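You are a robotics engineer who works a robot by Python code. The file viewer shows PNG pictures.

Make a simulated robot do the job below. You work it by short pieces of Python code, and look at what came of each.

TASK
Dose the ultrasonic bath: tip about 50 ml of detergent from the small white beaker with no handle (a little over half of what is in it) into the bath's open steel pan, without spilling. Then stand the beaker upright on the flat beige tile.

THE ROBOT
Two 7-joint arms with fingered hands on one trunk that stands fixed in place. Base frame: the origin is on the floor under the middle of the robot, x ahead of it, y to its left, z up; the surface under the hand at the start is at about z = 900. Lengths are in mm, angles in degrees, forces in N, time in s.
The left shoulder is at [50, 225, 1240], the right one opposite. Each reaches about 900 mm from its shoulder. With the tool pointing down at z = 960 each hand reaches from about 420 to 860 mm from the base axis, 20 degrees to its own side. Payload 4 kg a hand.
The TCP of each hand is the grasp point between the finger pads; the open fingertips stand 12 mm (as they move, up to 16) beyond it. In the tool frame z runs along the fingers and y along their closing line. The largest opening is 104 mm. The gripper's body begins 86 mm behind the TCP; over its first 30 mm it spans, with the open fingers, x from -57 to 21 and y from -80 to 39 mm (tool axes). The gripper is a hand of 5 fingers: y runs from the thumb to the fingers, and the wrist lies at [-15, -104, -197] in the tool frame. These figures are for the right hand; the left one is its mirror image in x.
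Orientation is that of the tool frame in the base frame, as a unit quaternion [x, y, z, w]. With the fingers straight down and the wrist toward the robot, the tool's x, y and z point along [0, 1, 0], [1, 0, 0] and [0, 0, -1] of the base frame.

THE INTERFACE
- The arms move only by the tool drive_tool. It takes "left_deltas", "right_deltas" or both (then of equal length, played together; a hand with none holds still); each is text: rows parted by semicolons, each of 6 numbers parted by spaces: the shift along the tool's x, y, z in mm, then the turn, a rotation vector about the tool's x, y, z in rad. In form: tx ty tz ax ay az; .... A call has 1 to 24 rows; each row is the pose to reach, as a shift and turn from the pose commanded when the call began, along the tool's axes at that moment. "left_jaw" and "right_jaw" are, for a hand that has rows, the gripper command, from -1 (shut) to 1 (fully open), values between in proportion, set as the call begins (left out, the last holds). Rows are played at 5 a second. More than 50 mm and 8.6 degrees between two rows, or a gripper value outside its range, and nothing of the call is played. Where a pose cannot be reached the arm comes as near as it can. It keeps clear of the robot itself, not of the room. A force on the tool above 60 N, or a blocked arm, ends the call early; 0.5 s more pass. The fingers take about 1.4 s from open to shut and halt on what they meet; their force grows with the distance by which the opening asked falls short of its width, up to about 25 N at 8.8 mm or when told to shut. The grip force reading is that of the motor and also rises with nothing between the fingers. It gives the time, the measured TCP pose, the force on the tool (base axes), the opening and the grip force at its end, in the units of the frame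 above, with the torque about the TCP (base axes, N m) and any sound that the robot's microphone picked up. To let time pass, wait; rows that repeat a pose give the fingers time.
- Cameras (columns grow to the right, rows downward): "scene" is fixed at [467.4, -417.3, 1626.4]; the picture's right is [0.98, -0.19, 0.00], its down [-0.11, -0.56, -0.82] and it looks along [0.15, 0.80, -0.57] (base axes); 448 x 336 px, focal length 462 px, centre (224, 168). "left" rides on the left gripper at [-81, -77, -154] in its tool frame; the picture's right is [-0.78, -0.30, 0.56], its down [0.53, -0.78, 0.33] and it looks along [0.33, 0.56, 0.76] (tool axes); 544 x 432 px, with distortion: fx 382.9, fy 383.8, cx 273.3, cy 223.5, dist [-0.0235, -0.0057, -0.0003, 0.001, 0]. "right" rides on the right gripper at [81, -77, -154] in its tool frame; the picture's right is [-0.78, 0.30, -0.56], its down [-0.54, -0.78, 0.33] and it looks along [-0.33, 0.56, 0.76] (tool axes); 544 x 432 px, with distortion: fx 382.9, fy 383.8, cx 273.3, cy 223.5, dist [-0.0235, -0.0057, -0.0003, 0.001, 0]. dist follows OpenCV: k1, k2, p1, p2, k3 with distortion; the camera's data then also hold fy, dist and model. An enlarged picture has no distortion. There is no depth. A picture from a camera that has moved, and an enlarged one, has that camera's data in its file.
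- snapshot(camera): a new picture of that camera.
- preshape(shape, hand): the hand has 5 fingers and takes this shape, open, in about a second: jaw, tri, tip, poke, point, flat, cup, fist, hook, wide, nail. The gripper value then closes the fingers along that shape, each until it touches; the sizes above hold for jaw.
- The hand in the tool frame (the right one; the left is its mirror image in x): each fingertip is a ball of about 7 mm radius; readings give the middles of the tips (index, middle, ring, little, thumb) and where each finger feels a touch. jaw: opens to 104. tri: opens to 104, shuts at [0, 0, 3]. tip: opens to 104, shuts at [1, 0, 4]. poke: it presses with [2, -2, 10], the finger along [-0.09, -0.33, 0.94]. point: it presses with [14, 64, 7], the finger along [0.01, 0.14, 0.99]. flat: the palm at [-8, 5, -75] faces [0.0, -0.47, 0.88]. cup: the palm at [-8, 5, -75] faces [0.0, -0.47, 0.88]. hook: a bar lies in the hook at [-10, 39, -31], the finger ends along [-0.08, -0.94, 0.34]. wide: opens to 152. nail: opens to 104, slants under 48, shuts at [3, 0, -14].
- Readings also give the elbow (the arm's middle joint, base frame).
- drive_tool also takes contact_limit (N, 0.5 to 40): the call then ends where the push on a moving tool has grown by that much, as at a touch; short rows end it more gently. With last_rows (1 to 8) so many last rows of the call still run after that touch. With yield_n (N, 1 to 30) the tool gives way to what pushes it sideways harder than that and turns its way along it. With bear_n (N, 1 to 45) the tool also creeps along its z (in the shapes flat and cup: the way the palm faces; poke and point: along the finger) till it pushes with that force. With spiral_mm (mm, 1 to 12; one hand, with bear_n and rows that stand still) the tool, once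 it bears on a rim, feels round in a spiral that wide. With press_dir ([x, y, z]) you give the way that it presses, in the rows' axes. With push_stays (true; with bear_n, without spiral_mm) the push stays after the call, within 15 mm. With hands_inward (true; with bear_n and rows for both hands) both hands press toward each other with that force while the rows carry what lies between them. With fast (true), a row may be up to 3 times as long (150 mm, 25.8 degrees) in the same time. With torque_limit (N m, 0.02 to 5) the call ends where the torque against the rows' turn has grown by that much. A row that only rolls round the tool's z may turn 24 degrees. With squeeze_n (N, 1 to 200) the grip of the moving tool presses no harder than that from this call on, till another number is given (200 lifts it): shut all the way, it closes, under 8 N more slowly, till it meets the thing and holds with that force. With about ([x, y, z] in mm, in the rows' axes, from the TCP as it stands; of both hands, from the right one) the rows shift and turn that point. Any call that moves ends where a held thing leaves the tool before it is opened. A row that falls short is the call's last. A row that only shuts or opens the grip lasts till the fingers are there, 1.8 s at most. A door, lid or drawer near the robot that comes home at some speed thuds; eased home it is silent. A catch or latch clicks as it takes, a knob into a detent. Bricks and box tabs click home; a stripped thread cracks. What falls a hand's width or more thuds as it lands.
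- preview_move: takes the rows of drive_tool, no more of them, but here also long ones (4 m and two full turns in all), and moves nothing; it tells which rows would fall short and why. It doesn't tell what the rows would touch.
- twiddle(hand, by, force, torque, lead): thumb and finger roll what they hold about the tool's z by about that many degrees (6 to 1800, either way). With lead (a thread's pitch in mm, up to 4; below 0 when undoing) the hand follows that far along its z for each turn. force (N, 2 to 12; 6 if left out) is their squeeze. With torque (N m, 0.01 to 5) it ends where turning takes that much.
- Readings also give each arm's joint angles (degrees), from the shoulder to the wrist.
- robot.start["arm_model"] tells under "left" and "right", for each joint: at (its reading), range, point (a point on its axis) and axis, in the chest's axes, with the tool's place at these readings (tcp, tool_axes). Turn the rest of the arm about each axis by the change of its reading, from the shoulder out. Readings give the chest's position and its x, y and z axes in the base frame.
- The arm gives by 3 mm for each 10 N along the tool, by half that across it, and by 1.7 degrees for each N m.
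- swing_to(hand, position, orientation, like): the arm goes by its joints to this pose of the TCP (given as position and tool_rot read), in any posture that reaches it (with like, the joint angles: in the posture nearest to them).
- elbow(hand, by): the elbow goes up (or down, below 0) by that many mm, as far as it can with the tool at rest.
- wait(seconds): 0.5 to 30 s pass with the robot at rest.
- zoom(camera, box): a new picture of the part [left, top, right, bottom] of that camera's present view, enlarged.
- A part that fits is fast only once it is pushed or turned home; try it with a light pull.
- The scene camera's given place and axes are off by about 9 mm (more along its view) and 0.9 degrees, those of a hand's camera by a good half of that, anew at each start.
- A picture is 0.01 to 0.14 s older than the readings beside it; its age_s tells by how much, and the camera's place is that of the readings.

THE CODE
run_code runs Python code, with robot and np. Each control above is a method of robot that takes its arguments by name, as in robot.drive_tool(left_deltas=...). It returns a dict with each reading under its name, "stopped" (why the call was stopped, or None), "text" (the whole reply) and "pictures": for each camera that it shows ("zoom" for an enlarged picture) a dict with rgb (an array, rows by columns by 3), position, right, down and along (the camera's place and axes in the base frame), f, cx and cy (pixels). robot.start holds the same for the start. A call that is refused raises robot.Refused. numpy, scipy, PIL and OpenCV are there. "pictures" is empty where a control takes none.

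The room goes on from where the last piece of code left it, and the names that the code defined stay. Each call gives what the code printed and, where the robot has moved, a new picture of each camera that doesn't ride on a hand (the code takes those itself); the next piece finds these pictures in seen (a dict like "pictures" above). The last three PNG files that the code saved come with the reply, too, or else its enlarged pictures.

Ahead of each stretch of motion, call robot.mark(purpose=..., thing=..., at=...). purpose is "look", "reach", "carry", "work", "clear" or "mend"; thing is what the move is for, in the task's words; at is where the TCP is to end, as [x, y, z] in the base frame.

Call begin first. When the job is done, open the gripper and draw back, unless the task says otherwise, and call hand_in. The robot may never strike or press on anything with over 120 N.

Request:
begin()

```text
The code runs in /workdir/runs/start0.
clock: 0.0
left_position: [448.3, 433.5, 1305.8]
left_tool_rot: [0.579, 0.815, 0.0, 0.0]
left_force: [0.3, -0.1, -0.3]
left_torque: [-0.02, 0.0, 0.02]
left_finger_gap: 103.3
left_gripper_force: 0.0
left_shape: jaw
left_fingertips: [[-6.5, 57.5, 2.7], [11.4, 59.3, 4.9], [28.2, 60.0, -0.1], [43.2, 57.2, -19.1], [0.0, -59.1, 2.4]]
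left_joint angles: [-0.2, 112.1, 30.5, 106.7, 95.2, -83.6, 44.4]
left_elbow: [68.6, 544.5, 1381.8]
right_position: [461.7, -0.0, 1305.0]
right_tool_rot: [0.581, 0.814, 0.0, 0.001]
right_force: [0.1, 0.1, 0.3]
right_torque: [0.0, 0.01, 0.0]
right_finger_gap: 103.7
right_gripper_force: 0.1
right_shape: jaw
right_fingertips: [[6.4, 58.2, 4.0], [-11.3, 58.9, 3.9], [-27.6, 59.3, -0.2], [-42.6, 56.6, -18.5], [0.2, -59.7, 2.7]]
right_joint angles: [109.6, 23.1, -65.9, 104.4, 82.2, -99.3, 61.6]
right_elbow: [356.1, -345.3, 1356.4]
chest position: [-0.4, -0.5, 1240.1]
chest axes: [[1.0, 0.0, 0.0], [0.0, 1.0, 0.0], [0.0, 0.0, 1.0]]
at 0 s; pictures: scene
```

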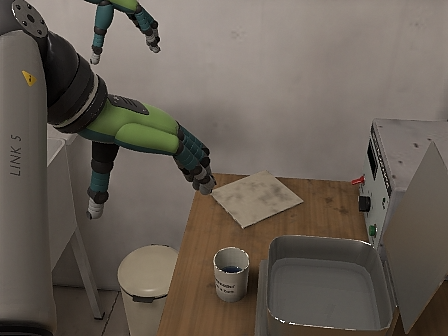

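```python
from PIL import Image
import json
print({k:(v if k not in('pictures','text') else None) for k,v in robot.start.items()})
def sv(p,n,s=1):
    im=Image.fromarray(p['rgb'])
    if s!=1: im=im.resize((im.width*s,im.height*s),Image.LANCZOS)
    im.save(n)
S0=robot.snapshot(camera='scene')['pictures']['scene']; sv(S0,'s.png',3)
L0=robot.snapshot(camera='left')['pictures']['left']; sv(L0,'l.png',2)
R0=robot.snapshot(camera='right')['pictures']['right']; sv(R0,'r.png',2)
for p in (S0,L0,R0): print({k:v for k,v in p.items() if k!='rgb'})
```

```text
{'stopped': None, 'text': None, 'clock': 0.0, 'left_position': [448.3, 433.5, 1305.8], 'left_tool_rot': [0.579, 0.815, 0.0, 0.0], 'left_force': [0.3, -0.1, -0.3], 'left_torque': [-0.02, 0.0, 0.02], 'left_finger_gap': 103.3, 'left_gripper_force': 0.0, 'left_shape': 'jaw', 'left_fingertips': [[-6.5, 57.5, 2.7], [11.4, 59.3, 4.9], [28.2, 60.0, -0.1], [43.2, 57.2, -19.1], [0.0, -59.1, 2.4]], 'left_joint angles': [-0.2, 112.1, 30.5, 106.7, 95.2, -83.6, 44.4], 'left_elbow': [68.6, 544.5, 1381.8], 'right_position': [461.7, -0.0, 1305.0], 'right_tool_rot': [0.581, 0.814, 0.0, 0.001], 'right_force': [0.1, 0.1, 0.3], 'right_torque': [0.0, 0.01, 0.0], 'right_finger_gap': 103.7, 'right_gripper_force': 0.1, 'right_shape': 'jaw', 'right_fingertips': [[6.4, 58.2, 4.0], [-11.3, 58.9, 3.9], [-27.6, 59.3, -0.2], [-42.6, 56.6, -18.5], [0.2, -59.7, 2.7]], 'right_joint angles': [109.6, 23.1, -65.9, 104.4, 82.2, -99.3, 61.6], 'right_elbow': [356.1, -345.3, 1356.4], 'chest position': [-0.4, -0.5, 1240.1], 'chest axes': [[1.0, 0.0, 0.0], [0.0, 1.0, 0.0], [0.0, 0.0, 1.0]], 'pictures': None, 'arm_model': {'left': {'at': [-0.18, 112.15, 30.5, 106.7, 95.2, -83.63, 44.4], 'range': [[-66.0, 170.0], [-23.0, 147.0], [-147.0, 147.0], [2.0, 144.0], [-164.0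, 164.0], [-115.0, 115.0], [-172.0, 172.0]], 'point': [[50.0, 155.0, 0.0], [50.0, 225.0, 0.0], [50.1, 322.3, 39.6], [67.7, 545.4, 141.3], [159.9, 514.5, 187.0], [345.4, 413.7, 263.1], [376.7, 424.5, 219.2]], 'axis': [[0.0, -1.0, 0.0], [1.0, 0.0, -0.0032], [-0.0012, -0.9262, -0.377], [0.5049, 0.3248, -0.7997], [-0.8264, 0.4494, -0.3392], [-0.294, -0.8582, -0.4208], [-0.569, -0.1966, 0.7985]], 'slides': [False, False, False, False, False, False, False], 'tcp': [449.1, 433.6, 65.9], 'tool_axes': [[-0.3273, 0.9449, -0.0005], [0.9449, 0.3273, 0.0002], [0.0004, -0.0004, -1.0]]}, 'right': {'at': [109.61, 23.09, -65.92, 104.41, 82.25, -99.34, 61.64], 'range': [[-66.0, 170.0], [-23.0, 147.0], [-147.0, 147.0], [2.0, 144.0], [-164.0, 164.0], [-115.0, 115.0], [-172.0, 172.0]], 'point': [[50.0, -155.0, 0.0], [50.0, -225.0, 0.0], [141.0, -266.2, 32.4], [357.3, -345.4, 118.1], [372.8, -252.6, 170.1], [368.0, -48.2, 262.5], [399.3, -37.4, 218.6]], 'axis': [[0.0, -1.0, 0.0], [0.3356, 0.0, -0.942], [0.8666, -0.3921, 0.3087], [-0.4571, -0.3753, 0.8064], [-0.0216, 0.911, 0.4117], [0.8194, -0.2199, 0.5295], [0.5688, 0.1963, -0.7987]], 'slides': [False, False, False, False, False, False, False], 'tcp': [461.8, 0.0, 65.3], 'tool_axes': [[-0.3262, 0.9453, 0.0001], [0.9453, 0.3262, -0.0001], [-0.0001, 0.0001, -1.0]]}}}
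{'position': array([ 467.4, -417.3, 1626.4]), 'right': array([ 0.9821, -0.1885,  0.    ]), 'down': array([-0.108 , -0.5629, -0.8195]), 'along': array([ 0.1545,  0.8048, -0.5731]), 'f': 461.6, 'cx': 224.0, 'cy': 168.0, 'age_s': 0.073}
{'position': array([ 402.5,  331.5, 1460.3]), 'right': array([-0.0254, -0.8298, -0.5575]), 'down': array([-0.9089,  0.2513, -0.3326]), 'along': array([ 0.416 ,  0.4984, -0.7606]), 'f': 382.9, 'cx': 273.3, 'cy': 223.5, 'fy': 383.8, 'dist': array([-0.0235, -0.0057, -0.0003,  0.001 ,  0.    ]), 'model': 'radial', 'age_s': 0.054}
{'position': array([ 362.3,   51.4, 1459.1]), 'right': array([ 0.5325, -0.6375,  0.5568]), 'down': array([-0.5603, -0.7585, -0.3327]), 'along': array([ 0.6345, -0.1347, -0.7611]), 'f': 382.9, 'cx': 273.3, 'cy': 223.5, 'fy': 383.8, 'dist': array([-0.0235, -0.0057, -0.0003,  0.001 ,  0.    ]), 'model': 'radial', 'age_s': 0.035}
at 0 s; pictures: s.png, l.png, r.png
```

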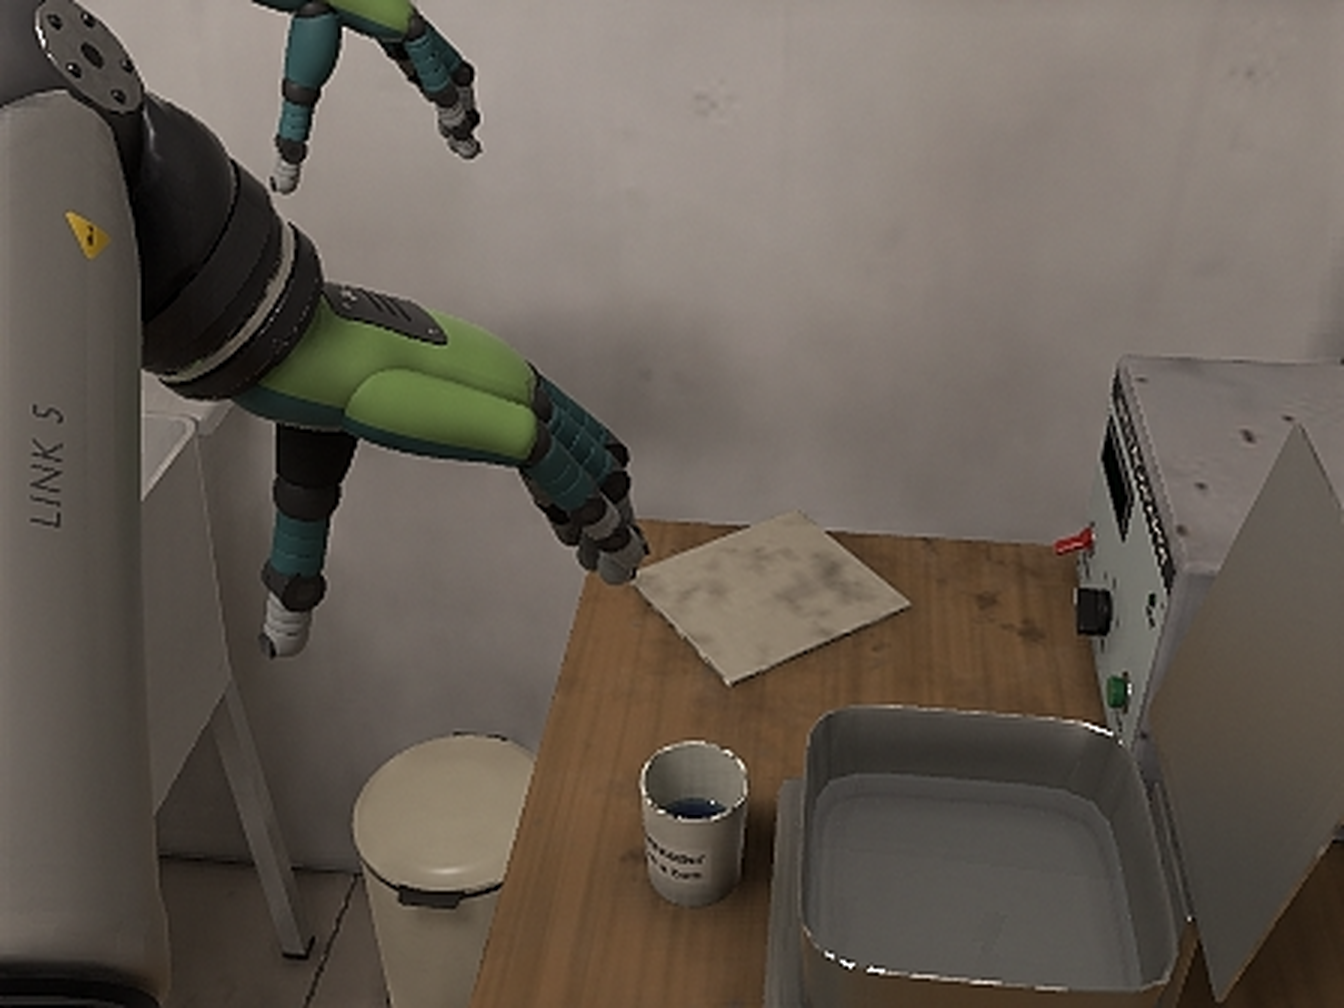

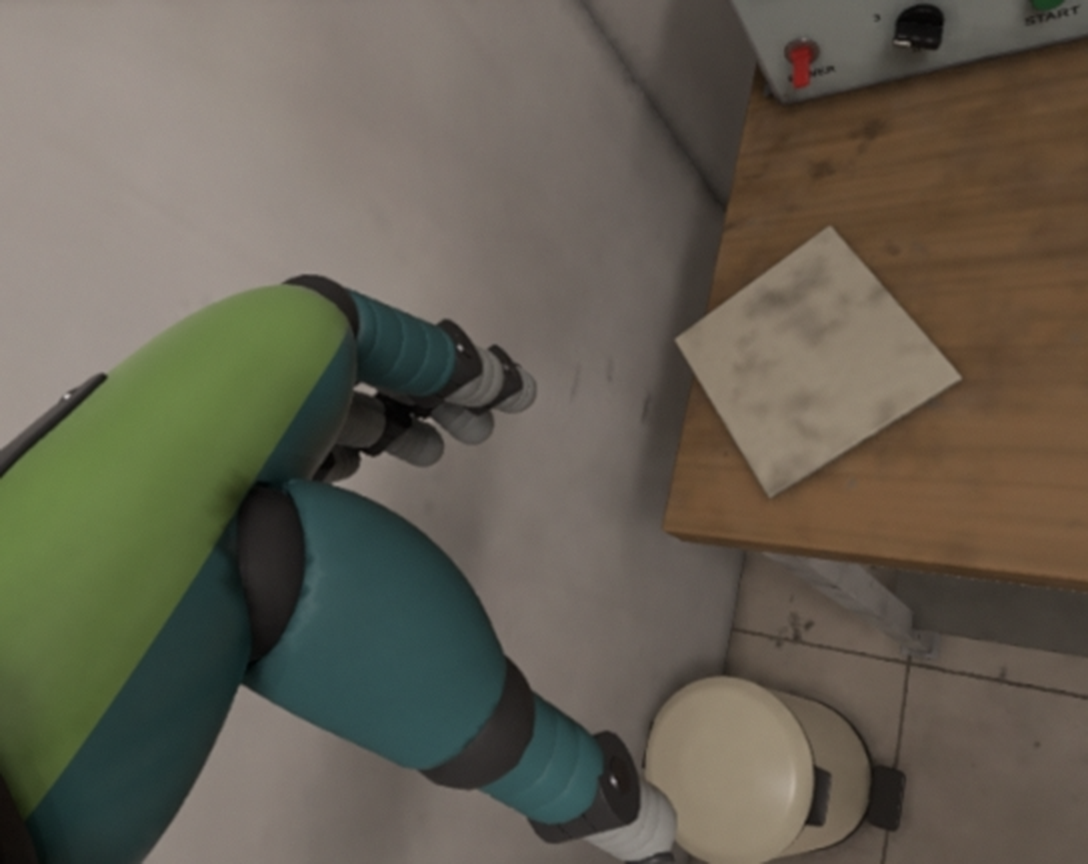

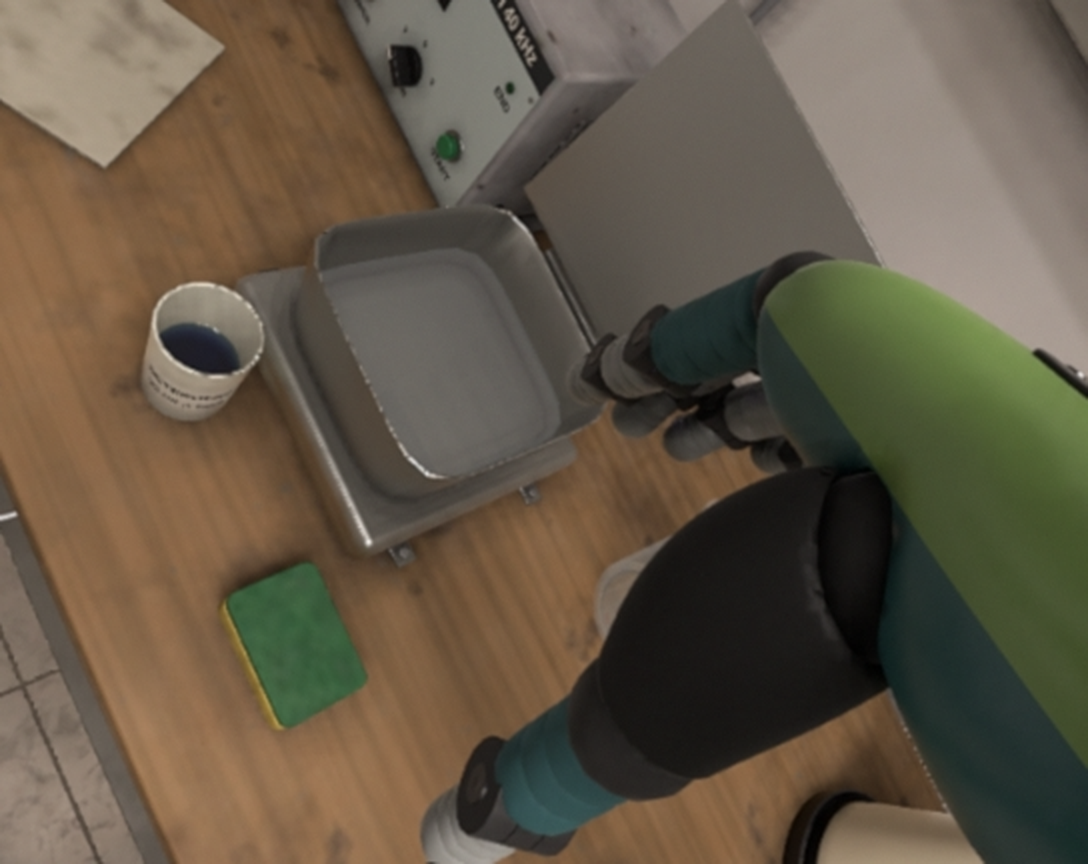

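```python
Zs=robot.zoom(camera='scene',box=[195,235,270,310])['pictures']['zoom']
Zr=robot.zoom(camera='right',box=[55,130,150,220])['pictures']['zoom']
Zr2=robot.zoom(camera='right',box=[260,220,440,400])['pictures']['zoom']
for p in (Zs,Zr,Zr2): print(p['rgb'].shape,{k:v for k,v in p.items() if k!='rgb'})
sv(Zs,'zs.png',2);sv(Zr,'zr.png',2);sv(Zr2,'zr2.png',2)
```

```text
(336, 448, 3) {'position': array([ 467.4, -417.3, 1626.4]), 'right': array([ 0.9821, -0.1885,  0.    ]), 'down': array([-0.108 , -0.5629, -0.8195]), 'along': array([ 0.1545,  0.8048, -0.5731]), 'f': 2067.9, 'cx': 185.9, 'cy': -300.2, 'age_s': 0.073}
(435, 544, 3) {'position': array([ 362.3,   51.4, 1459.1]), 'right': array([ 0.5325, -0.6375,  0.5568]), 'down': array([-0.5603, -0.7585, -0.3327]), 'along': array([ 0.6345, -0.1347, -0.7611]), 'f': 1834.1, 'cx': 1097.1, 'cy': 451.7, 'age_s': 0.035}
(435, 544, 3) {'position': array([ 362.3,   51.4, 1459.1]), 'right': array([ 0.5325, -0.6375,  0.5568]), 'down': array([-0.5603, -0.7585, -0.3327]), 'along': array([ 0.6345, -0.1347, -0.7611]), 'f': 918.7, 'cx': 86.2, 'cy': 8.2, 'age_s': 0.035}
at 0 s; pictures: zs.png, zr.png, zr2.png
```

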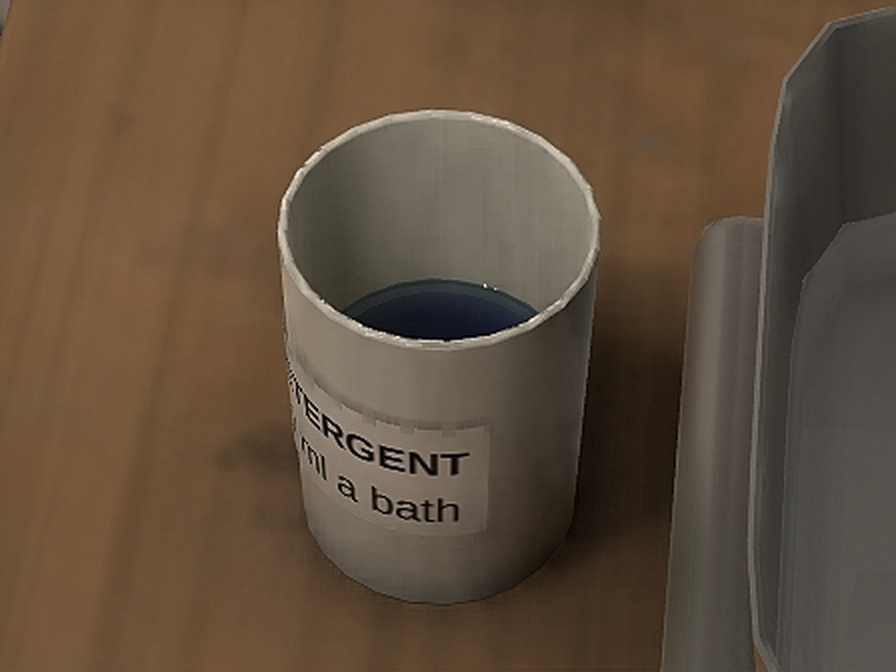

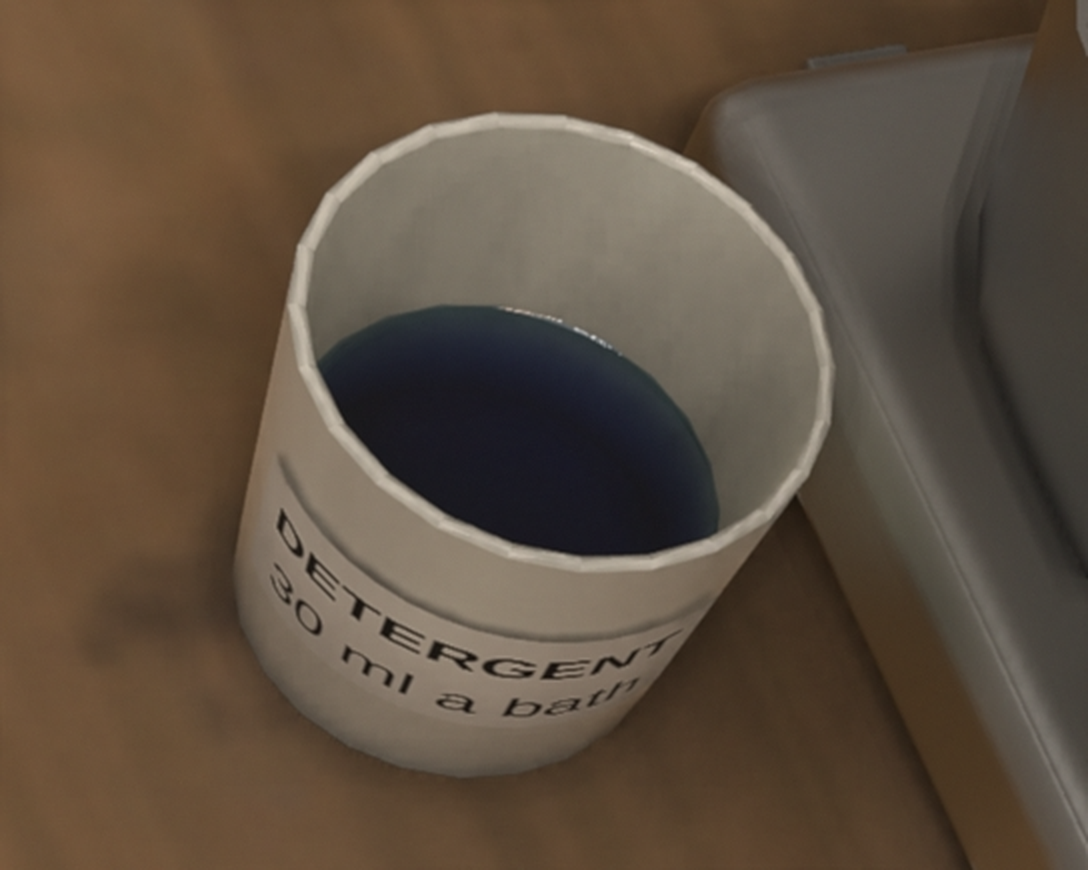

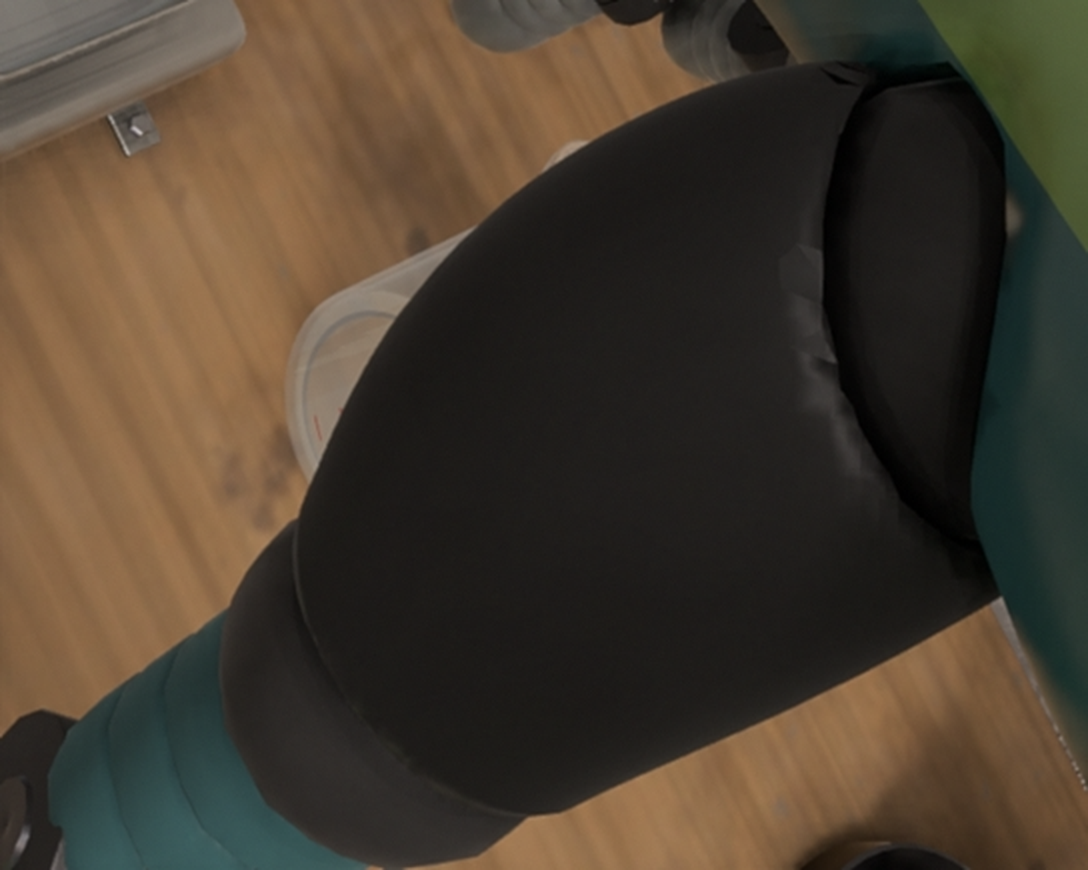

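```python
import cv2
from scipy.spatial.transform import Rotation as Rot
from scipy.optimize import least_squares
def ray(p,u,v,s=1):
    u=(u+.5)/s-.5; v=(v+.5)/s-.5
    if 'dist' in p:
        K=np.array([[p['f'],0,p['cx']],[0,p['fy'],p['cy']],[0,0,1]])
        x,y=cv2.undistortPoints(np.array([[[u,v]]],float),K,np.array(p['dist']))[0,0]
    else: x=(u-p['cx'])/p['f']; y=(v-p['cy'])/p['f']
    d=p['along']+x*p['right']+y*p['down']
    return np.array(p['position']),d/np.linalg.norm(d)
def onz(p,u,v,z,s=1):
    o,d=ray(p,u,v,s); return o+d*(z-o[2])/d[2]
def tri(*rs):
    A=np.zeros((3,3));b=np.zeros(3)
    for o,d in rs:
        M=np.eye(3)-np.outer(d,d);A+=M;b+=M@o
    X=np.linalg.solve(A,b)
    return X.round(1),[round(float(np.linalg.norm(np.cross(X-o,d))),1) for o,d in rs]
def proj(p,X,s=1):
    X=np.atleast_2d(X)-p['position']
    z=X@p['along'];x=X@p['right']/z;y=X@p['down']/z
    if 'dist' in p:
        k1,k2,p1,p2,_=p['dist'];r2=x*x+y*y;g=1+k1*r2+k2*r2*r2
        x,y=x*g+2*p1*x*y+p2*(r2+2*x*x),y*g+p1*(r2+2*y*y)+2*p2*x*y
    return (np.c_[p['cx']+p['f']*x,p['cy']+p.get('fy',p['f'])*y]+.5)*s-.5
print('tile near',tri(ray(S0,729,683,3),ray(R0,105,166,2)), tri(ray(S0,729,683,3),ray(L0,961,377,2)), tri(ray(S0,729,683,3),ray(L0,770,496,2)))
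print('tile right',tri(ray(S0,911,603,3),ray(R0,224,46,2),ray(L0,830,227,2)))
print('tile near',tri(ray(S0,729,683,3),ray(R0,105,166,2),ray(L0,961,377,2)))
print('tile far',tri(ray(S0,797,512,3),ray(L0,676,341,2)))
print('tile left',tri(ray(S0,632,580,3),ray(L0,770,496,2)))
print('rim centre',tri(ray(Zs,439,228,2),ray(Zr,561,341,2)))
print('green btn',tri(ray(S0,1116,691,3),ray(R0,447,148,2)))
print('lid corner',tri(ray(S0,1299,424,3),ray(R0,737,0,2)))
Zp=robot.zoom(camera='scene',box=[250,215,420,336])['pictures']['zoom']
Zq=robot.zoom(camera='right',box=[110,80,320,290])['pictures']['zoom']
sv(Zp,'zp.png',2);sv(Zq,'zq.png',2)
```

```text
tile near (array([657.8, 342. , 918.1]), [2.5, 2.5]) (array([657.9, 343.9, 914.6]), [1.3, 1.3]) (array([695.4, 550.4, 713.5]), [14.4, 14.4])
tile right (array([821.6, 405.1, 918.1]), [0.2, 2.3, 2.4])
tile near (array([658.6, 343.7, 916.1]), [2.6, 2.5, 0.4])
tile far (array([765.3, 549.9, 915.2]), [0.1, 0.1])
tile left (array([607.2, 490.8, 907.8]), [0.7, 0.7])
rim centre (array([597.9, 181. , 988.1]), [1.9, 1.9])
green btn (array([900.5, 220.4, 975.5]), [0.3, 0.3])
lid corner (array([ 904.3,  126.4, 1247.9]), [0.8, 0.8])
at 0 s; pictures: zp.png, zq.png
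```

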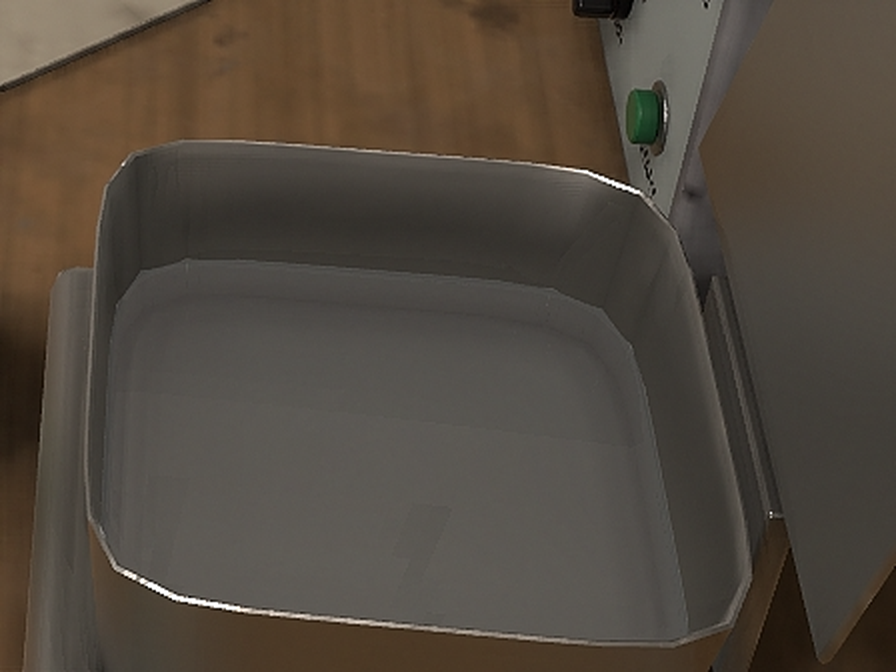

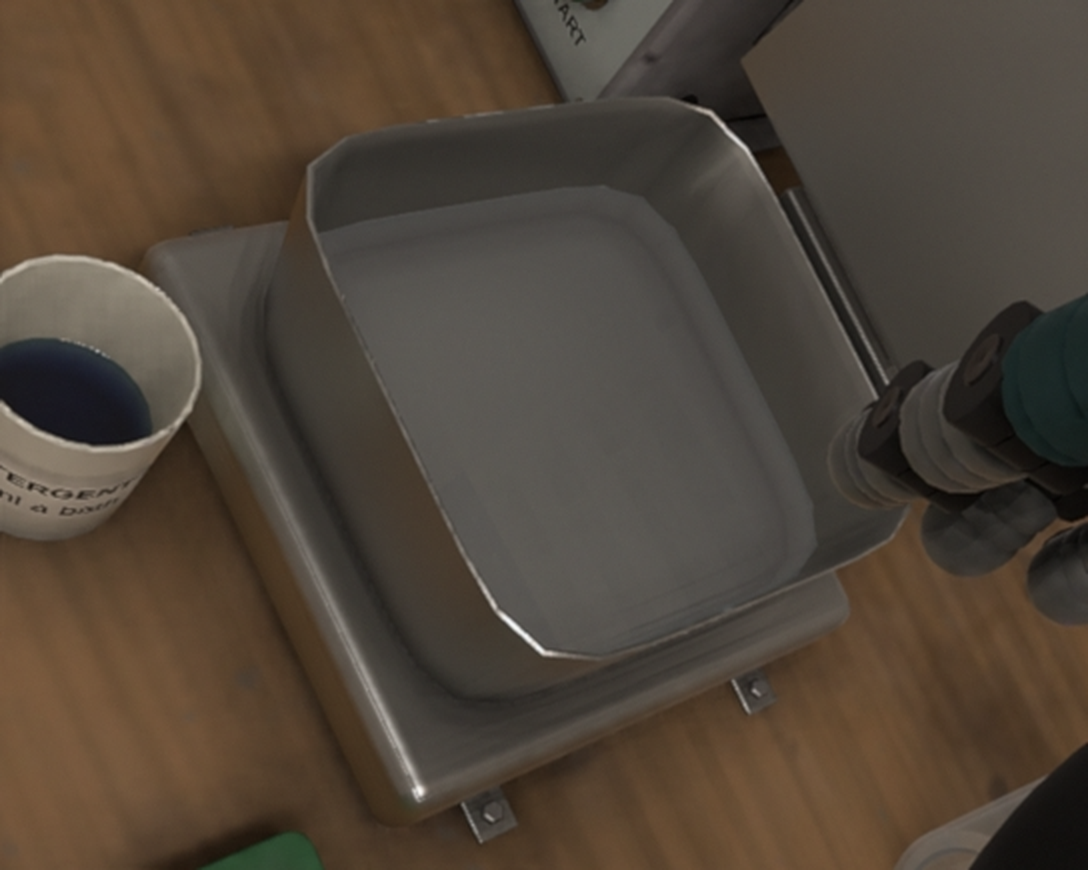

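```python
prs=[((89,516),(497,610)),((116,567),(543,652)),((179,599),(598,657)),((676,232),(750,152)),((641,193),(710,111)),((585,171),(665,98)),((184,141),(348,137)),((133,153),(309,165)),((105,188),(310,220)),((729,627),(893,538))]
for a,b in prs: print(tri(ray(Zp,*a,2),ray(Zq,*b,2)))
print('base corner',tri(ray(Zp,60,272,2),ray(Zq,153,250,2)))
print('lid lower',tri(ray(Zp,699,152,2),ray(Zq,742,60,2)))
# rim outer points
rimR=[(497,113),(567,117),(634,134),(696,164),(751,206),(795,255),(822,311),(834,370),(829,426),(806,479),(768,523),(714,554),(649,570),(578,570),(506,556),(438,528),(378,485),(331,431),(300,370),(288,306),(297,246),(325,194),(369,152),(428,124)]
liqR=[(318,360),(350,335),(390,316),(442,305),(500,307),(560,322),(620,353),(665,395),(698,443),(716,490),(719,525)]
botR=[(235,580),(240,625),(265,675),(305,718),(360,754),(420,773),(470,777),(530,769),(575,750),(605,728)]
rimS=[(439,110),(480,113),(520,124),(555,143),(580,168),(596,197),(601,225),(596,258),(578,290),(550,318),(510,337),(465,348),(420,348),(372,339),(333,320),(302,295),(283,262),(278,230),(285,195),(303,165),(330,140),(365,122),(400,113)]
liqS=[(342,310),(365,295),(400,283),(440,279),(480,283),(515,296),(538,312)]
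botS=[(308,535),(325,563),(355,586),(395,600),(440,604),(480,599),(520,584),(550,562),(570,535)]
def cfit(p,pts,z):
    P=np.array([onz(p,u,v,z,2) for u,v in pts])[:,:2]
    r=least_squares(lambda q:np.linalg.norm(P-q[:2],axis=1)-q[2],[*P.mean(0),30]);return r.x.round(1),round(float(np.std(r.fun)),2)
for z in (980,988,995):
    print(z,cfit(Zr,rimR,z),cfit(Zs,rimS,z))
for z in (900,905,910,915):
    print('bot',z,cfit(Zr,botR,z),cfit(Zs,botS,z))
for z in (935,940,945,950):
    print('liq',z,cfit(Zr,liqR,z),cfit(Zs,liqS,z))
```

```text
(array([ 625.9,   38.5, 1025.3]), [2.1, 2.1])
(array([ 628.7,   19. , 1025.3]), [1.9, 1.9])
(array([ 644. ,    5.5, 1024.1]), [1.8, 1.8])
(array([ 849.4,  109.5, 1031.8]), [1.4, 1.4])
(array([ 847.8,  131.5, 1029.8]), [1.8, 1.8])
(array([ 833.2,  145.2, 1029.4]), [1.4, 1.4])
(array([ 701.3,  188.7, 1027.7]), [2.2, 2.2])
(array([ 682.1,  186.9, 1026.9]), [2.2, 2.2])
(array([ 667.5,  171.3, 1027.5]), [2.3, 2.3])
(array([ 790.4,  -38.8, 1024.4]), [5.0, 5.0])
base corner (array([666.3, 212.6, 944. ]), [2.4, 2.4])
lid lower (array([ 872. ,  139.6, 1037.9]), [2.3, 2.3])
980 (array([605.5, 183.7,  34.8]), 0.12) (array([598.1, 187.7,  34.5]), 0.3)
988 (array([601.4, 181.5,  34.2]), 0.12) (array([596.5, 180.2,  34.1]), 0.3)
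995 (array([597.9, 179.6,  33.7]), 0.12) (array([595. , 173.7,  33.7]), 0.3)
bot 900 (array([601.9, 181.2,  29.2]), 0.07) (array([597.5, 184.5,  31.7]), 0.29)
bot 905 (array([599.8, 180. ,  29. ]), 0.07) (array([596.6, 180.3,  31.5]), 0.29)
bot 910 (array([597.6, 178.9,  28.7]), 0.07) (array([595.7, 176.2,  31.2]), 0.29)
bot 915 (array([595.5, 177.7,  28.5]), 0.06) (array([594.8, 172.1,  31. ]), 0.29)
liq 935 (array([603.8, 182.2,  30. ]), 0.13) (array([598.1, 185.1,  29.5]), 0.1)
liq 940 (array([601.5, 181. ,  29.7]), 0.13) (array([597.2, 180.7,  29.3]), 0.1)
liq 945 (array([599.2, 179.8,  29.4]), 0.13) (array([596.3, 176.4,  29. ]), 0.1)
liq 950 (array([596.9, 178.5,  29.1]), 0.13) (array([595.3, 172. ,  28.8]), 0.1)
at 0 s; pictures: none, as the robot has not moved
```

```python
np.set_printoptions(suppress=True,precision=1,linewidth=150)
print('wall floor L',[onz(L0,u,v,0,2) for u,v in [(745,556),(724,672)]])
print('wall floor S',[onz(S0,u,v,0,3) for u,v in [(165,858),(355,873)]])
print('table corner L',onz(L0,664,528,906,2),onz(L0,1087,583,906,2),onz(L0,755,65,906,2))
print('table edge S',[onz(S0,u,v,906,3) for u,v in [(585,580),(472,1000),(650,520),(1050,545)]])
print('table edge R',[onz(R0,u,v,906,2) for u,v in [(0,465),(160,860)]])
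print('sponge',[onz(R0,u,v,935,2) for u,v in [(225,602),(312,562),(367,680),(285,727)]])
print('sink leg',onz(S0,297,955,0,3),'sink top',[onz(S0,u,v,900,3) for u,v in [(197,420),(145,497),(235,403)]])
print('bin',tri(ray(S0,450,810,3),ray(L0,728,770,2)))
AM=robot.start['arm_model']
CH=np.array([-0.4,-0.5,1240.1])
def fk(q,side='left',full=False):
    m=AM[side];R=np.eye(3);t=np.zeros(3);pts=[]
    for i in range(7):
        p=np.array(m['point'][i]);a=np.array(m['axis'][i]);a=a/np.linalg.norm(a)
        pts.append(R@p+t+CH)
        Ri=Rot.from_rotvec(a*np.radians(q[i]-m['at'][i])).as_matrix()
        t=R@(p-Ri@p)+t;R=R@Ri
    P=R@np.array(m['tcp'])+t+CH;Rt=R@np.array(m['tool_axes']).T
    return (P,Rt,np.array(pts)) if full else (P,Rt)
rng=np.array(AM['left']['range'])
def ik(P,R,q0,w=0.05,qref=None):
    qref=q0 if qref is None else qref
    def f(q):
        p,r=fk(q);return np.r_[p-P,Rot.from_matrix(r@R.T).as_rotvec()*300,w*(q-qref)]
    r=least_squares(f,np.clip(q0,rng[:,0]+3.1,rng[:,1]-3.1),bounds=(rng[:,0]+3,rng[:,1]-3));return r.x,np.linalg.norm(r.fun[:6])
def Rside(az,pitch):
    a=np.radians(az);z=np.array([np.cos(a),np.sin(a),0]);x=np.array([0,0,-1.]);y=np.cross(z,x)
    R=np.c_[x,y,z]
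    return R@Rot.from_rotvec([0,np.radians(pitch),0]).as_matrix()
q0=np.array(AM['left']['at'])
print(Rside(-35,15).round(2).tolist())
for az in (-20,-35,-50):
  for pit in (0,15):
    for P in ([599,181,965],[712,447,975]):
        q,e=ik(np.array(P),Rside(az,pit),np.array([20,30,0,90,0,0,0.]))
        print(az,pit,P,q,round(e,1),fk(q,full=True)[2][[3,5,6]].round(0).tolist())
```

```text
wall floor L [array([833.1, 821.2,   0. ]), array([614.6, 893.5,   0. ])]
wall floor S [array([ -17.8, 1101.9,    0. ]), array([ 262.3, 1019.1,    0. ])]
table corner L [601.9 582.1 906. ] [509.5 309.2 906. ] [1045.5  439.7  906. ]
table edge S [array([568., 500., 906.]), array([445.2, 107.5, 906. ]), array([637. , 575.2, 906. ]), array([972.9, 472.6, 906. ])]
table edge R [array([473. , 197.8, 906. ]), array([386.7, -48.1, 906. ])]
sponge [array([507.8,  42.3, 935. ]), array([568.5,  23.8, 935. ]), array([540.6, -61.9, 935. ]), array([481.8, -42.7, 935. ])]
sink leg [182.1 886.8   0. ] sink top [array([222.2, 839. , 900. ]), array([187.1, 707.3, 900. ]), array([257.5, 866.1, 900. ])]
bin (array([425.8, 755.4, 384.5]), [3.7, 3.7])
[[-0.21, 0.57, 0.79], [0.15, 0.82, -0.55], [-0.97, 0.0, -0.26]]
-20 0 [599, 181, 965] [ -1.4   0.2 -12.6 105.3 112.8  32.5 -26.6] 0.2 [[61.0, 221.0, 890.0], [378.0, 150.0, 950.0], [431.0, 166.0, 950.0]]
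-20 0 [712, 447, 975] [ 22.1   5.9  25.9  77.1  41.9 -13.7  44.3] 0.0 [[197.0, 269.0, 925.0], [491.0, 416.0, 960.0], [544.0, 432.0, 960.0]]
-20 15 [599, 181, 965] [ -0.7 -20.    1.7 111.8 -37.2 -32.2  96.3] 0.2 [[66.0, 105.0, 911.0], [381.0, 150.0, 1002.0], [432.0, 166.0, 990.0]]
-20 15 [712, 447, 975] [ 28.2  -0.9  34.8  83.4  16.7 -33.1  47.8] 0.0 [[229.0, 230.0, 939.0], [494.0, 415.0, 1011.0], [545.0, 432.0, 1000.0]]
-35 0 [599, 181, 965] [ -1.6 -16.1  10.6 106.7  32.4 -17.1  43. ] 0.0 [[60.0, 131.0, 902.0], [378.0, 209.0, 950.0], [432.0, 210.0, 950.0]]
-35 0 [712, 447, 975] [ 23.9  13.1  26.6  70.3  76.3 -28.3  15.8] 0.1 [[203.0, 313.0, 937.0], [490.0, 474.0, 960.0], [545.0, 476.0, 960.0]]
-35 15 [599, 181, 965] [  1.5 -20.   11.9 113.2   7.6 -35.1  53.3] 0.1 [[78.0, 109.0, 910.0], [380.0, 207.0, 1001.0], [434.0, 210.0, 990.0]]
-35 15 [712, 447, 975] [ 23.5  17.6  20.8  77.   46.1 -34.5  42.4] 0.0 [[199.0, 337.0, 944.0], [493.0, 473.0, 1012.0], [547.0, 476.0, 1000.0]]
-50 0 [599, 181, 965] [ -0.5   6.6   1.2 103.9  50.4 -18.3  47.9] 0.0 [[67.0, 265.0, 892.0], [392.0, 265.0, 950.0], [446.0, 253.0, 950.0]]
-50 0 [712, 447, 975] [ 33.   15.   36.7  57.2  79.7 -51.7   2.7] 0.1 [[245.0, 327.0, 968.0], [505.0, 531.0, 960.0], [559.0, 519.0, 960.0]]
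-50 15 [599, 181, 965] [  2.8  -2.4   8.4 110.5  30.3 -40.7  49.6] 0.1 [[86.0, 213.0, 892.0], [394.0, 263.0, 1001.0], [447.0, 252.0, 990.0]]
-50 15 [712, 447, 975] [ 29.7  21.7  23.9  65.1  68.3 -47.9  17.6] 0.1 [[225.0, 361.0, 969.0], [507.0, 529.0, 1012.0], [560.0, 517.0, 1000.0]]
at 0 s; pictures: none, as the robot has not moved
```

```python
from scipy.spatial.transform import Slerp
cmdP=np.array(robot.start['left_position']);cmdR=Rot.from_quat(robot.start['left_tool_rot']).as_matrix()
def rows(poses,P0=None,R0_=None):
    P0=cmdP if P0 is None else P0;R0_=cmdR if R0_ is None else R0_
    return '; '.join(' '.join(f'{v:.4f}' for v in np.r_[R0_.T@(P-P0),Rot.from_matrix(R0_.T@R).as_rotvec()]) for P,R in poses)
def slerp(Ra,Rb,t): return Ra@Rot.from_rotvec(t*Rot.from_matrix(Ra.T@Rb).as_rotvec()).as_matrix()
def ease(t): return t*t*(3-2*t)
def chk(poses):
    a=[(cmdP,cmdR)]+poses
    return max(np.linalg.norm(a[i+1][0]-a[i][0]) for i in range(len(poses))),max(np.degrees(Rot.from_matrix(a[i][1].T@a[i+1][1]).magnitude()) for i in range(len(poses)))
AZ,PIT=-45,10
Rg=Rside(AZ,PIT);B=np.array([599,181,0.])
Pg=np.array([599,181,964.])
Ppre=Pg-95*Rg[:,2]+[0,0,15]
print(Ppre,np.degrees(Rot.from_matrix(cmdR.T@Rg).magnitude()))
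def bez(pts,t):
    pts=[np.array(p,float) for p in pts]
    while len(pts)>1: pts=[a*(1-t)+b*t for a,b in zip(pts,pts[1:])]
    return pts[0]
N=20
path=[(bez([cmdP,[470,330,1080],Ppre],ease(t)),slerp(cmdR,Rg,ease(t))) for t in np.arange(1,N+1)/N]
print(chk(path))
r=robot.preview_move(left_deltas=rows(path));print(r['text'])
q=q0.copy()
for P,R in path[::2]+[path[-1]]:
    q,e=ik(P,R,q);print(P,q,round(e,1),fk(q,full=True)[2][[3,5]].round(0).tolist())
```

```text
[532.8 247.2 995.5] 83.38298846060327
(np.float64(29.262361764593674), np.float64(6.2328783874300955))
every row is in reach
left fingertips at the last pose, as now bent (base frame): [[577.0, 285.0, 1001.0], [577.0, 287.0, 984.0], [572.0, 293.0, 968.0], [555.0, 306.0, 957.0], [493.0, 204.0, 995.0]]
[ 448.6  432.  1302.5] [  0.  111.5  30.3 107.3  94.8 -83.4  45.2] 0.0 [[67.0, 546.0, 1378.0], [344.0, 413.0, 1499.0]]
[ 451.1  421.  1278.9] [  0.6 107.3  29.2 111.5  92.  -81.4  50.5] 0.0 [[66.0, 556.0, 1353.0], [339.0, 413.0, 1472.0]]
[ 456.1  401.7 1238.7] [  1.   98.9  27.5 118.3  85.7 -78.5  59.1] 0.0 [[66.0, 569.0, 1304.0], [330.0, 410.0, 1424.0]]
[ 463.8  376.8 1189.8] [ -1.1  86.9  26.4 125.5  75.4 -75.2  68.4] 0.0 [[67.0, 575.0, 1230.0], [321.0, 406.0, 1359.0]]
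[ 474.2  349.2 1139.3] [ -5.4  74.3  23.9 131.3  62.5 -69.   76.9] 0.0 [[60.0, 564.0, 1152.0], [312.0, 397.0, 1286.0]]
[ 486.8  321.3 1092.9] [ -8.   60.8  17.7 133.9  47.9 -61.   83.1] 0.0 [[46.0, 533.0, 1074.0], [307.0, 383.0, 1210.0]]
[ 500.7  295.5 1054.3] [ -9.6  46.6  11.7 132.9  35.2 -52.1  85.6] 0.0 [[29.0, 482.0, 1003.0], [306.0, 365.0, 1140.0]]
[ 514.2  273.5 1025.4] [-10.7  34.4   7.7 129.5  27.  -42.5  85.9] 0.0 [[16.0, 424.0, 954.0], [310.0, 344.0, 1082.0]]
[ 525.4  257.3 1006.3] [-11.1  25.9   5.3 125.5  22.8 -34.2  85.8] 0.0 [[9.0, 379.0, 928.0], [315.0, 326.0, 1040.0]]
[531.9 248.4 996.7] [-11.1  21.6   4.1 122.9  21.2 -29.3  85.7] 0.0 [[7.0, 354.0, 917.0], [319.0, 314.0, 1018.0]]
[532.8 247.2 995.5] [-11.   21.    4.  122.5  21.  -28.6  85.7] 0.0 [[7.0, 351.0, 916.0], [320.0, 312.0, 1015.0]]
at 0 s; pictures: scene
```

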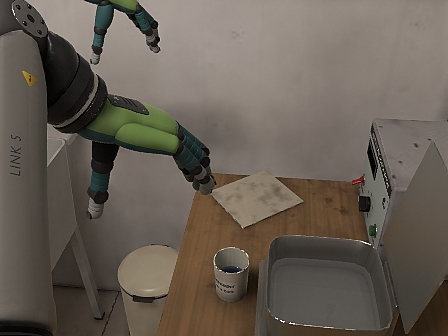

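```python
def go(poses,**kw):
    global cmdP,cmdR,last
    r=robot.drive_tool(left_deltas=rows(poses),**kw);last=r
    if r['stopped']:
        cmdP=np.array(r['left_position']);cmdR=Rot.from_quat(r['left_tool_rot']).as_matrix()
    else: cmdP,cmdR=np.array(poses[-1][0],float),poses[-1][1]
    print('\n'.join(l for l in r['text'].split('\n') if not l.startswith(('right','chest'))))
    return r
robot.mark(purpose='reach',thing='small white beaker',at=Pg.tolist())
r=go(path,left_jaw=1)
L1=robot.snapshot(camera='left')['pictures']['left']; sv(L1,'l.png',2)
R1=robot.snapshot(camera='right')['pictures']['right']; sv(R1,'r.png',2)
S1=robot.snapshot(camera='scene')['pictures']['scene']; sv(S1,'s.png',3)
```

```text
clock: 4.5
left_position: [532.5, 246.6, 995.9]
left_tool_rot: [0.294, 0.708, -0.244, 0.594]
left_force: [1.0, 0.3, -0.4]
left_torque: [-0.01, -0.01, -0.01]
left_finger_gap: 103.9
left_gripper_force: 0.1
left_shape: jaw
left_fingertips: [[-6.5, 57.5, 2.7], [11.4, 59.3, 4.9], [28.2, 60.0, -0.1], [43.2, 57.2, -19.1], [0.0, -59.1, 2.4]]
left_joint angles: [-11.0, 21.1, 4.0, 122.5, 21.0, -28.7, 85.6]
left_elbow: [8.9, 351.0, 914.8]
left joints allow a turn about the tool's z of: [320.0, -130.0]
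at 4 s; pictures: scene, l.png, r.png, s.png
```

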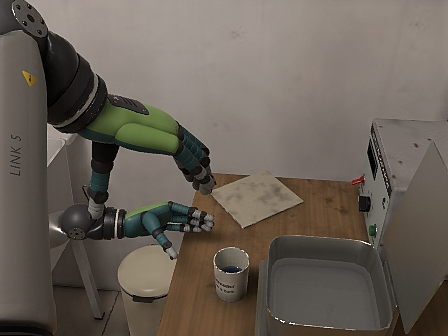

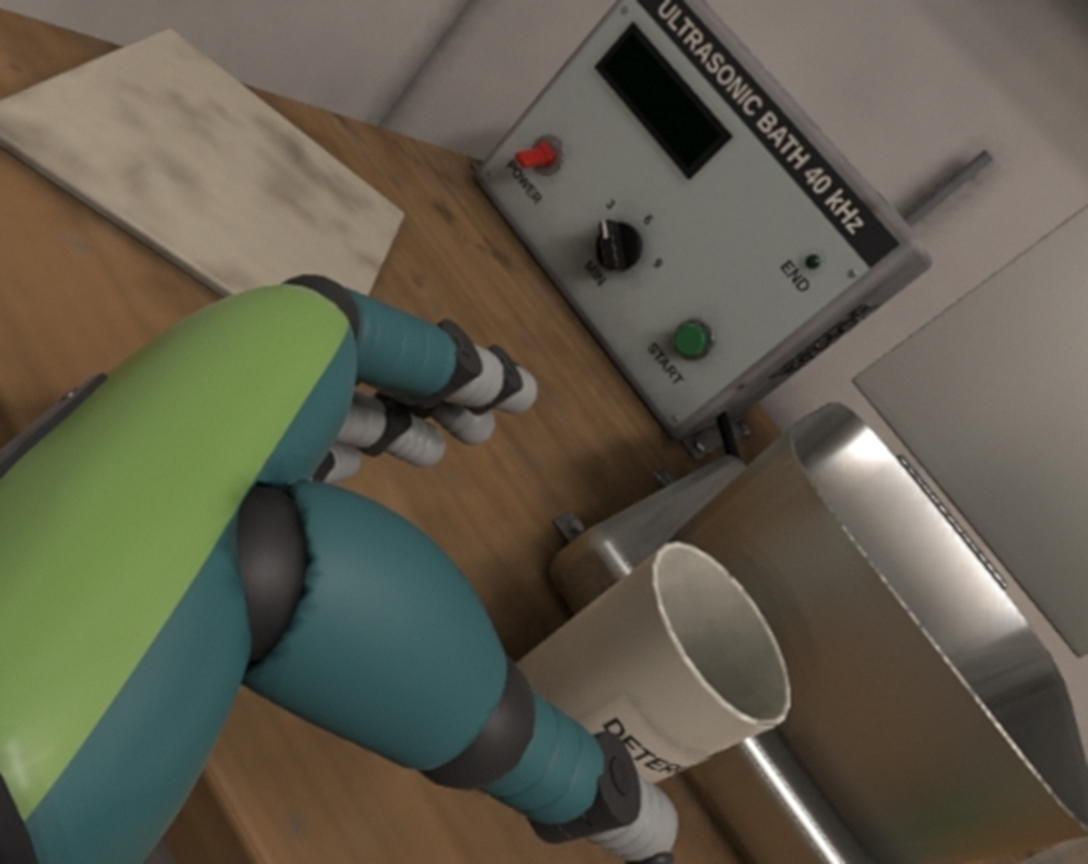

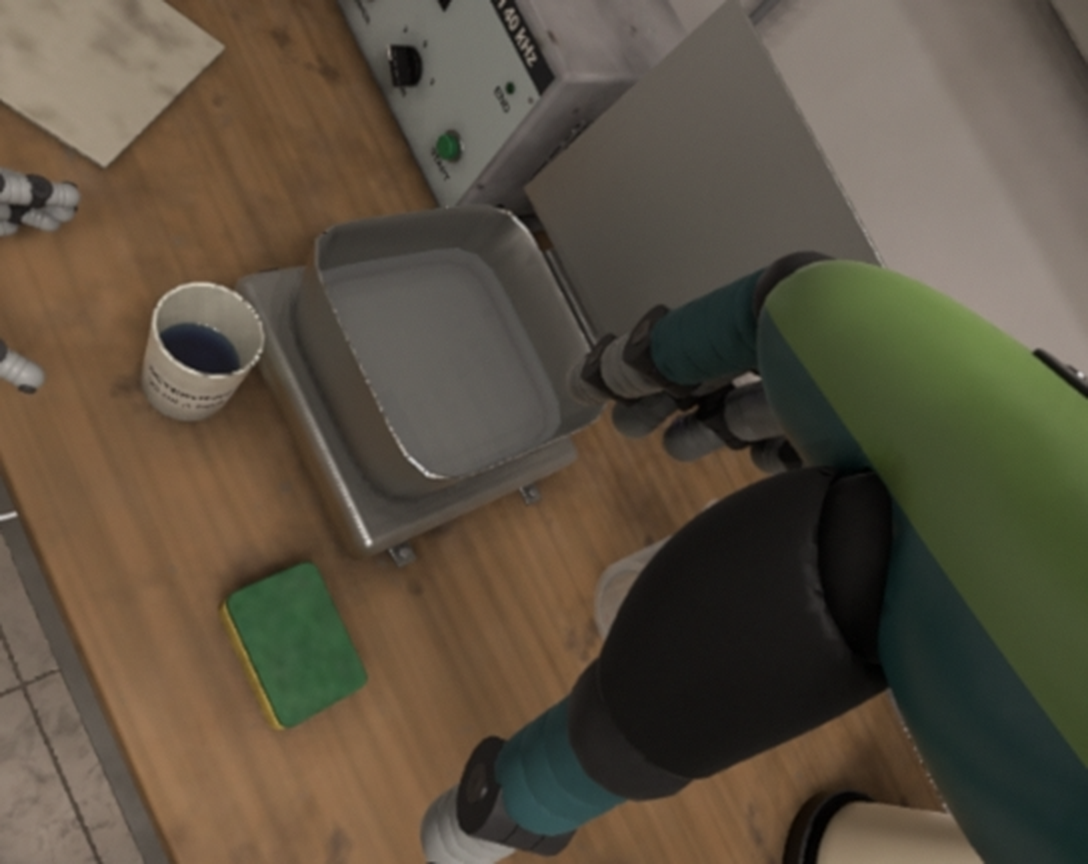

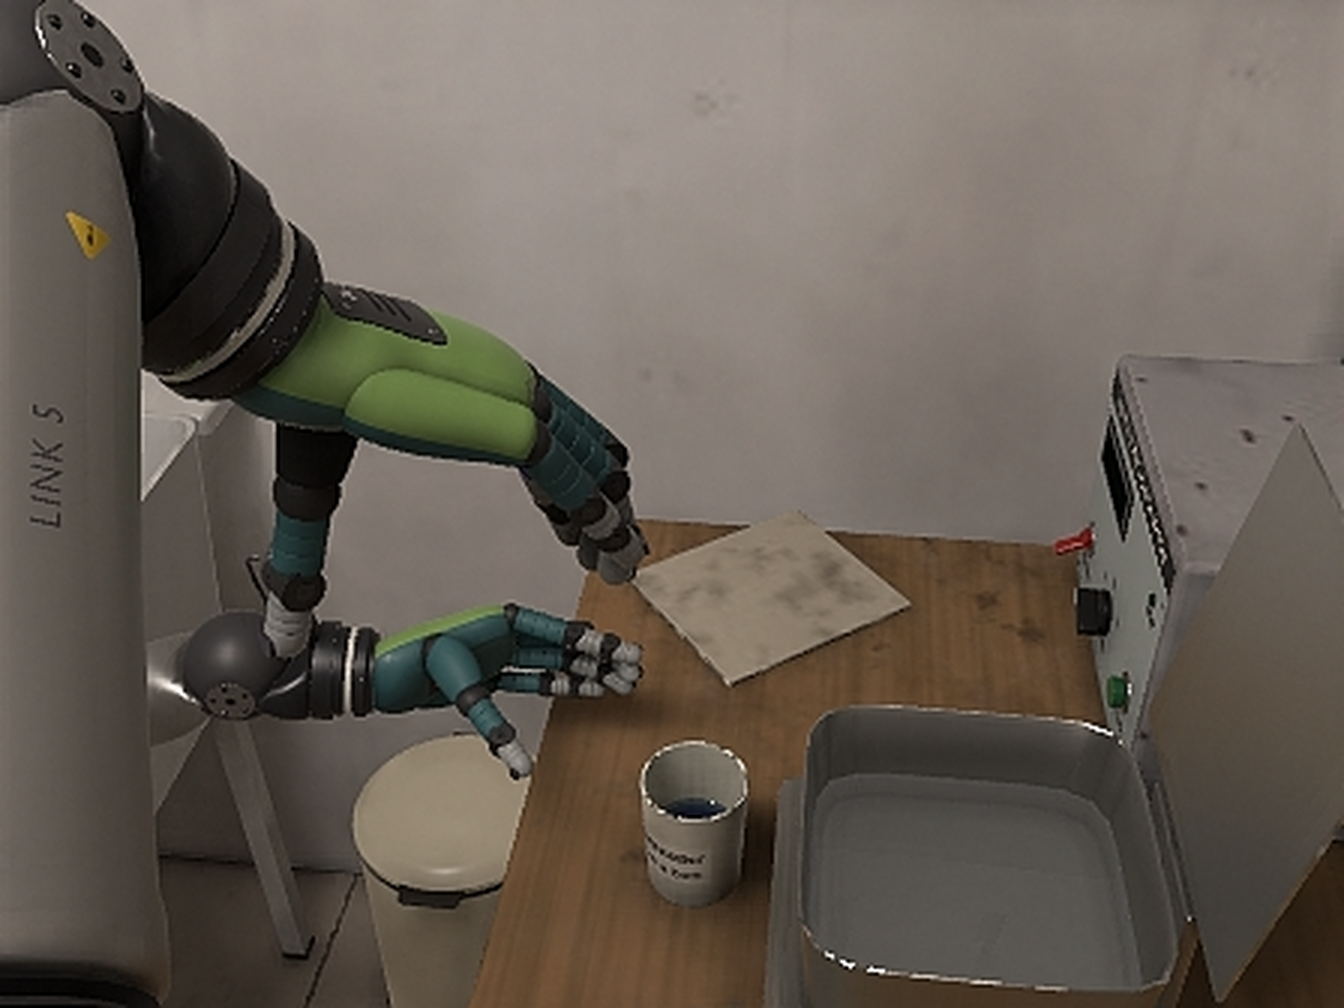

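```python
Zl1=robot.zoom(camera='left',box=[245,255,415,410])['pictures']['zoom']
Zs1=robot.zoom(camera='scene',box=[150,195,260,310])['pictures']['zoom']
Zr1=robot.zoom(camera='right',box=[0,70,145,220])['pictures']['zoom']
def pose(r): return np.array(r['left_position']),Rot.from_quat(r['left_tool_rot']).as_matrix()
P1,Rm1=pose(last);tips1=P1+np.array(last['left_fingertips'])@Rm1.T
from PIL import ImageDraw
def over(p,n,s,pts=(),curves=()):
    im=Image.fromarray(p['rgb']).resize((p['rgb'].shape[1]*s,p['rgb'].shape[0]*s),Image.LANCZOS);d=ImageDraw.Draw(im)
    if len(pts):
        for u,v in proj(p,np.array(pts),s): d.ellipse([u-3,v-3,u+3,v+3],outline='red')
    for c in curves:
        for u,v in proj(p,c,s): d.ellipse([u-1,v-1,u+1,v+1],fill='red')
    im.save(n)
over(Zl1,'a.png',2,tips1);over(Zs1,'b.png',2,tips1);over(Zr1,'c.png',2,tips1)
print(proj(Zs1,tips1,2),proj(Zr1,tips1,2),proj(L1,tips1,2))
```

```text
[[485.2 143.7]
 [486.8 178.3]
 [470.8 201.6]
 [419.1 206.9]
 [271.5 358.2]] [[233.8 192.8]
 [224.  232.8]
 [177.  259.5]
 [ 54.4 270.2]
 [130.3 713.4]] [[515.7 410.9]
 [472.6 442.1]
 [420.1 464.5]
 [339.5 478.7]
 [643.9 853.5]]
at 4 s; pictures: a.png, b.png, c.png
```

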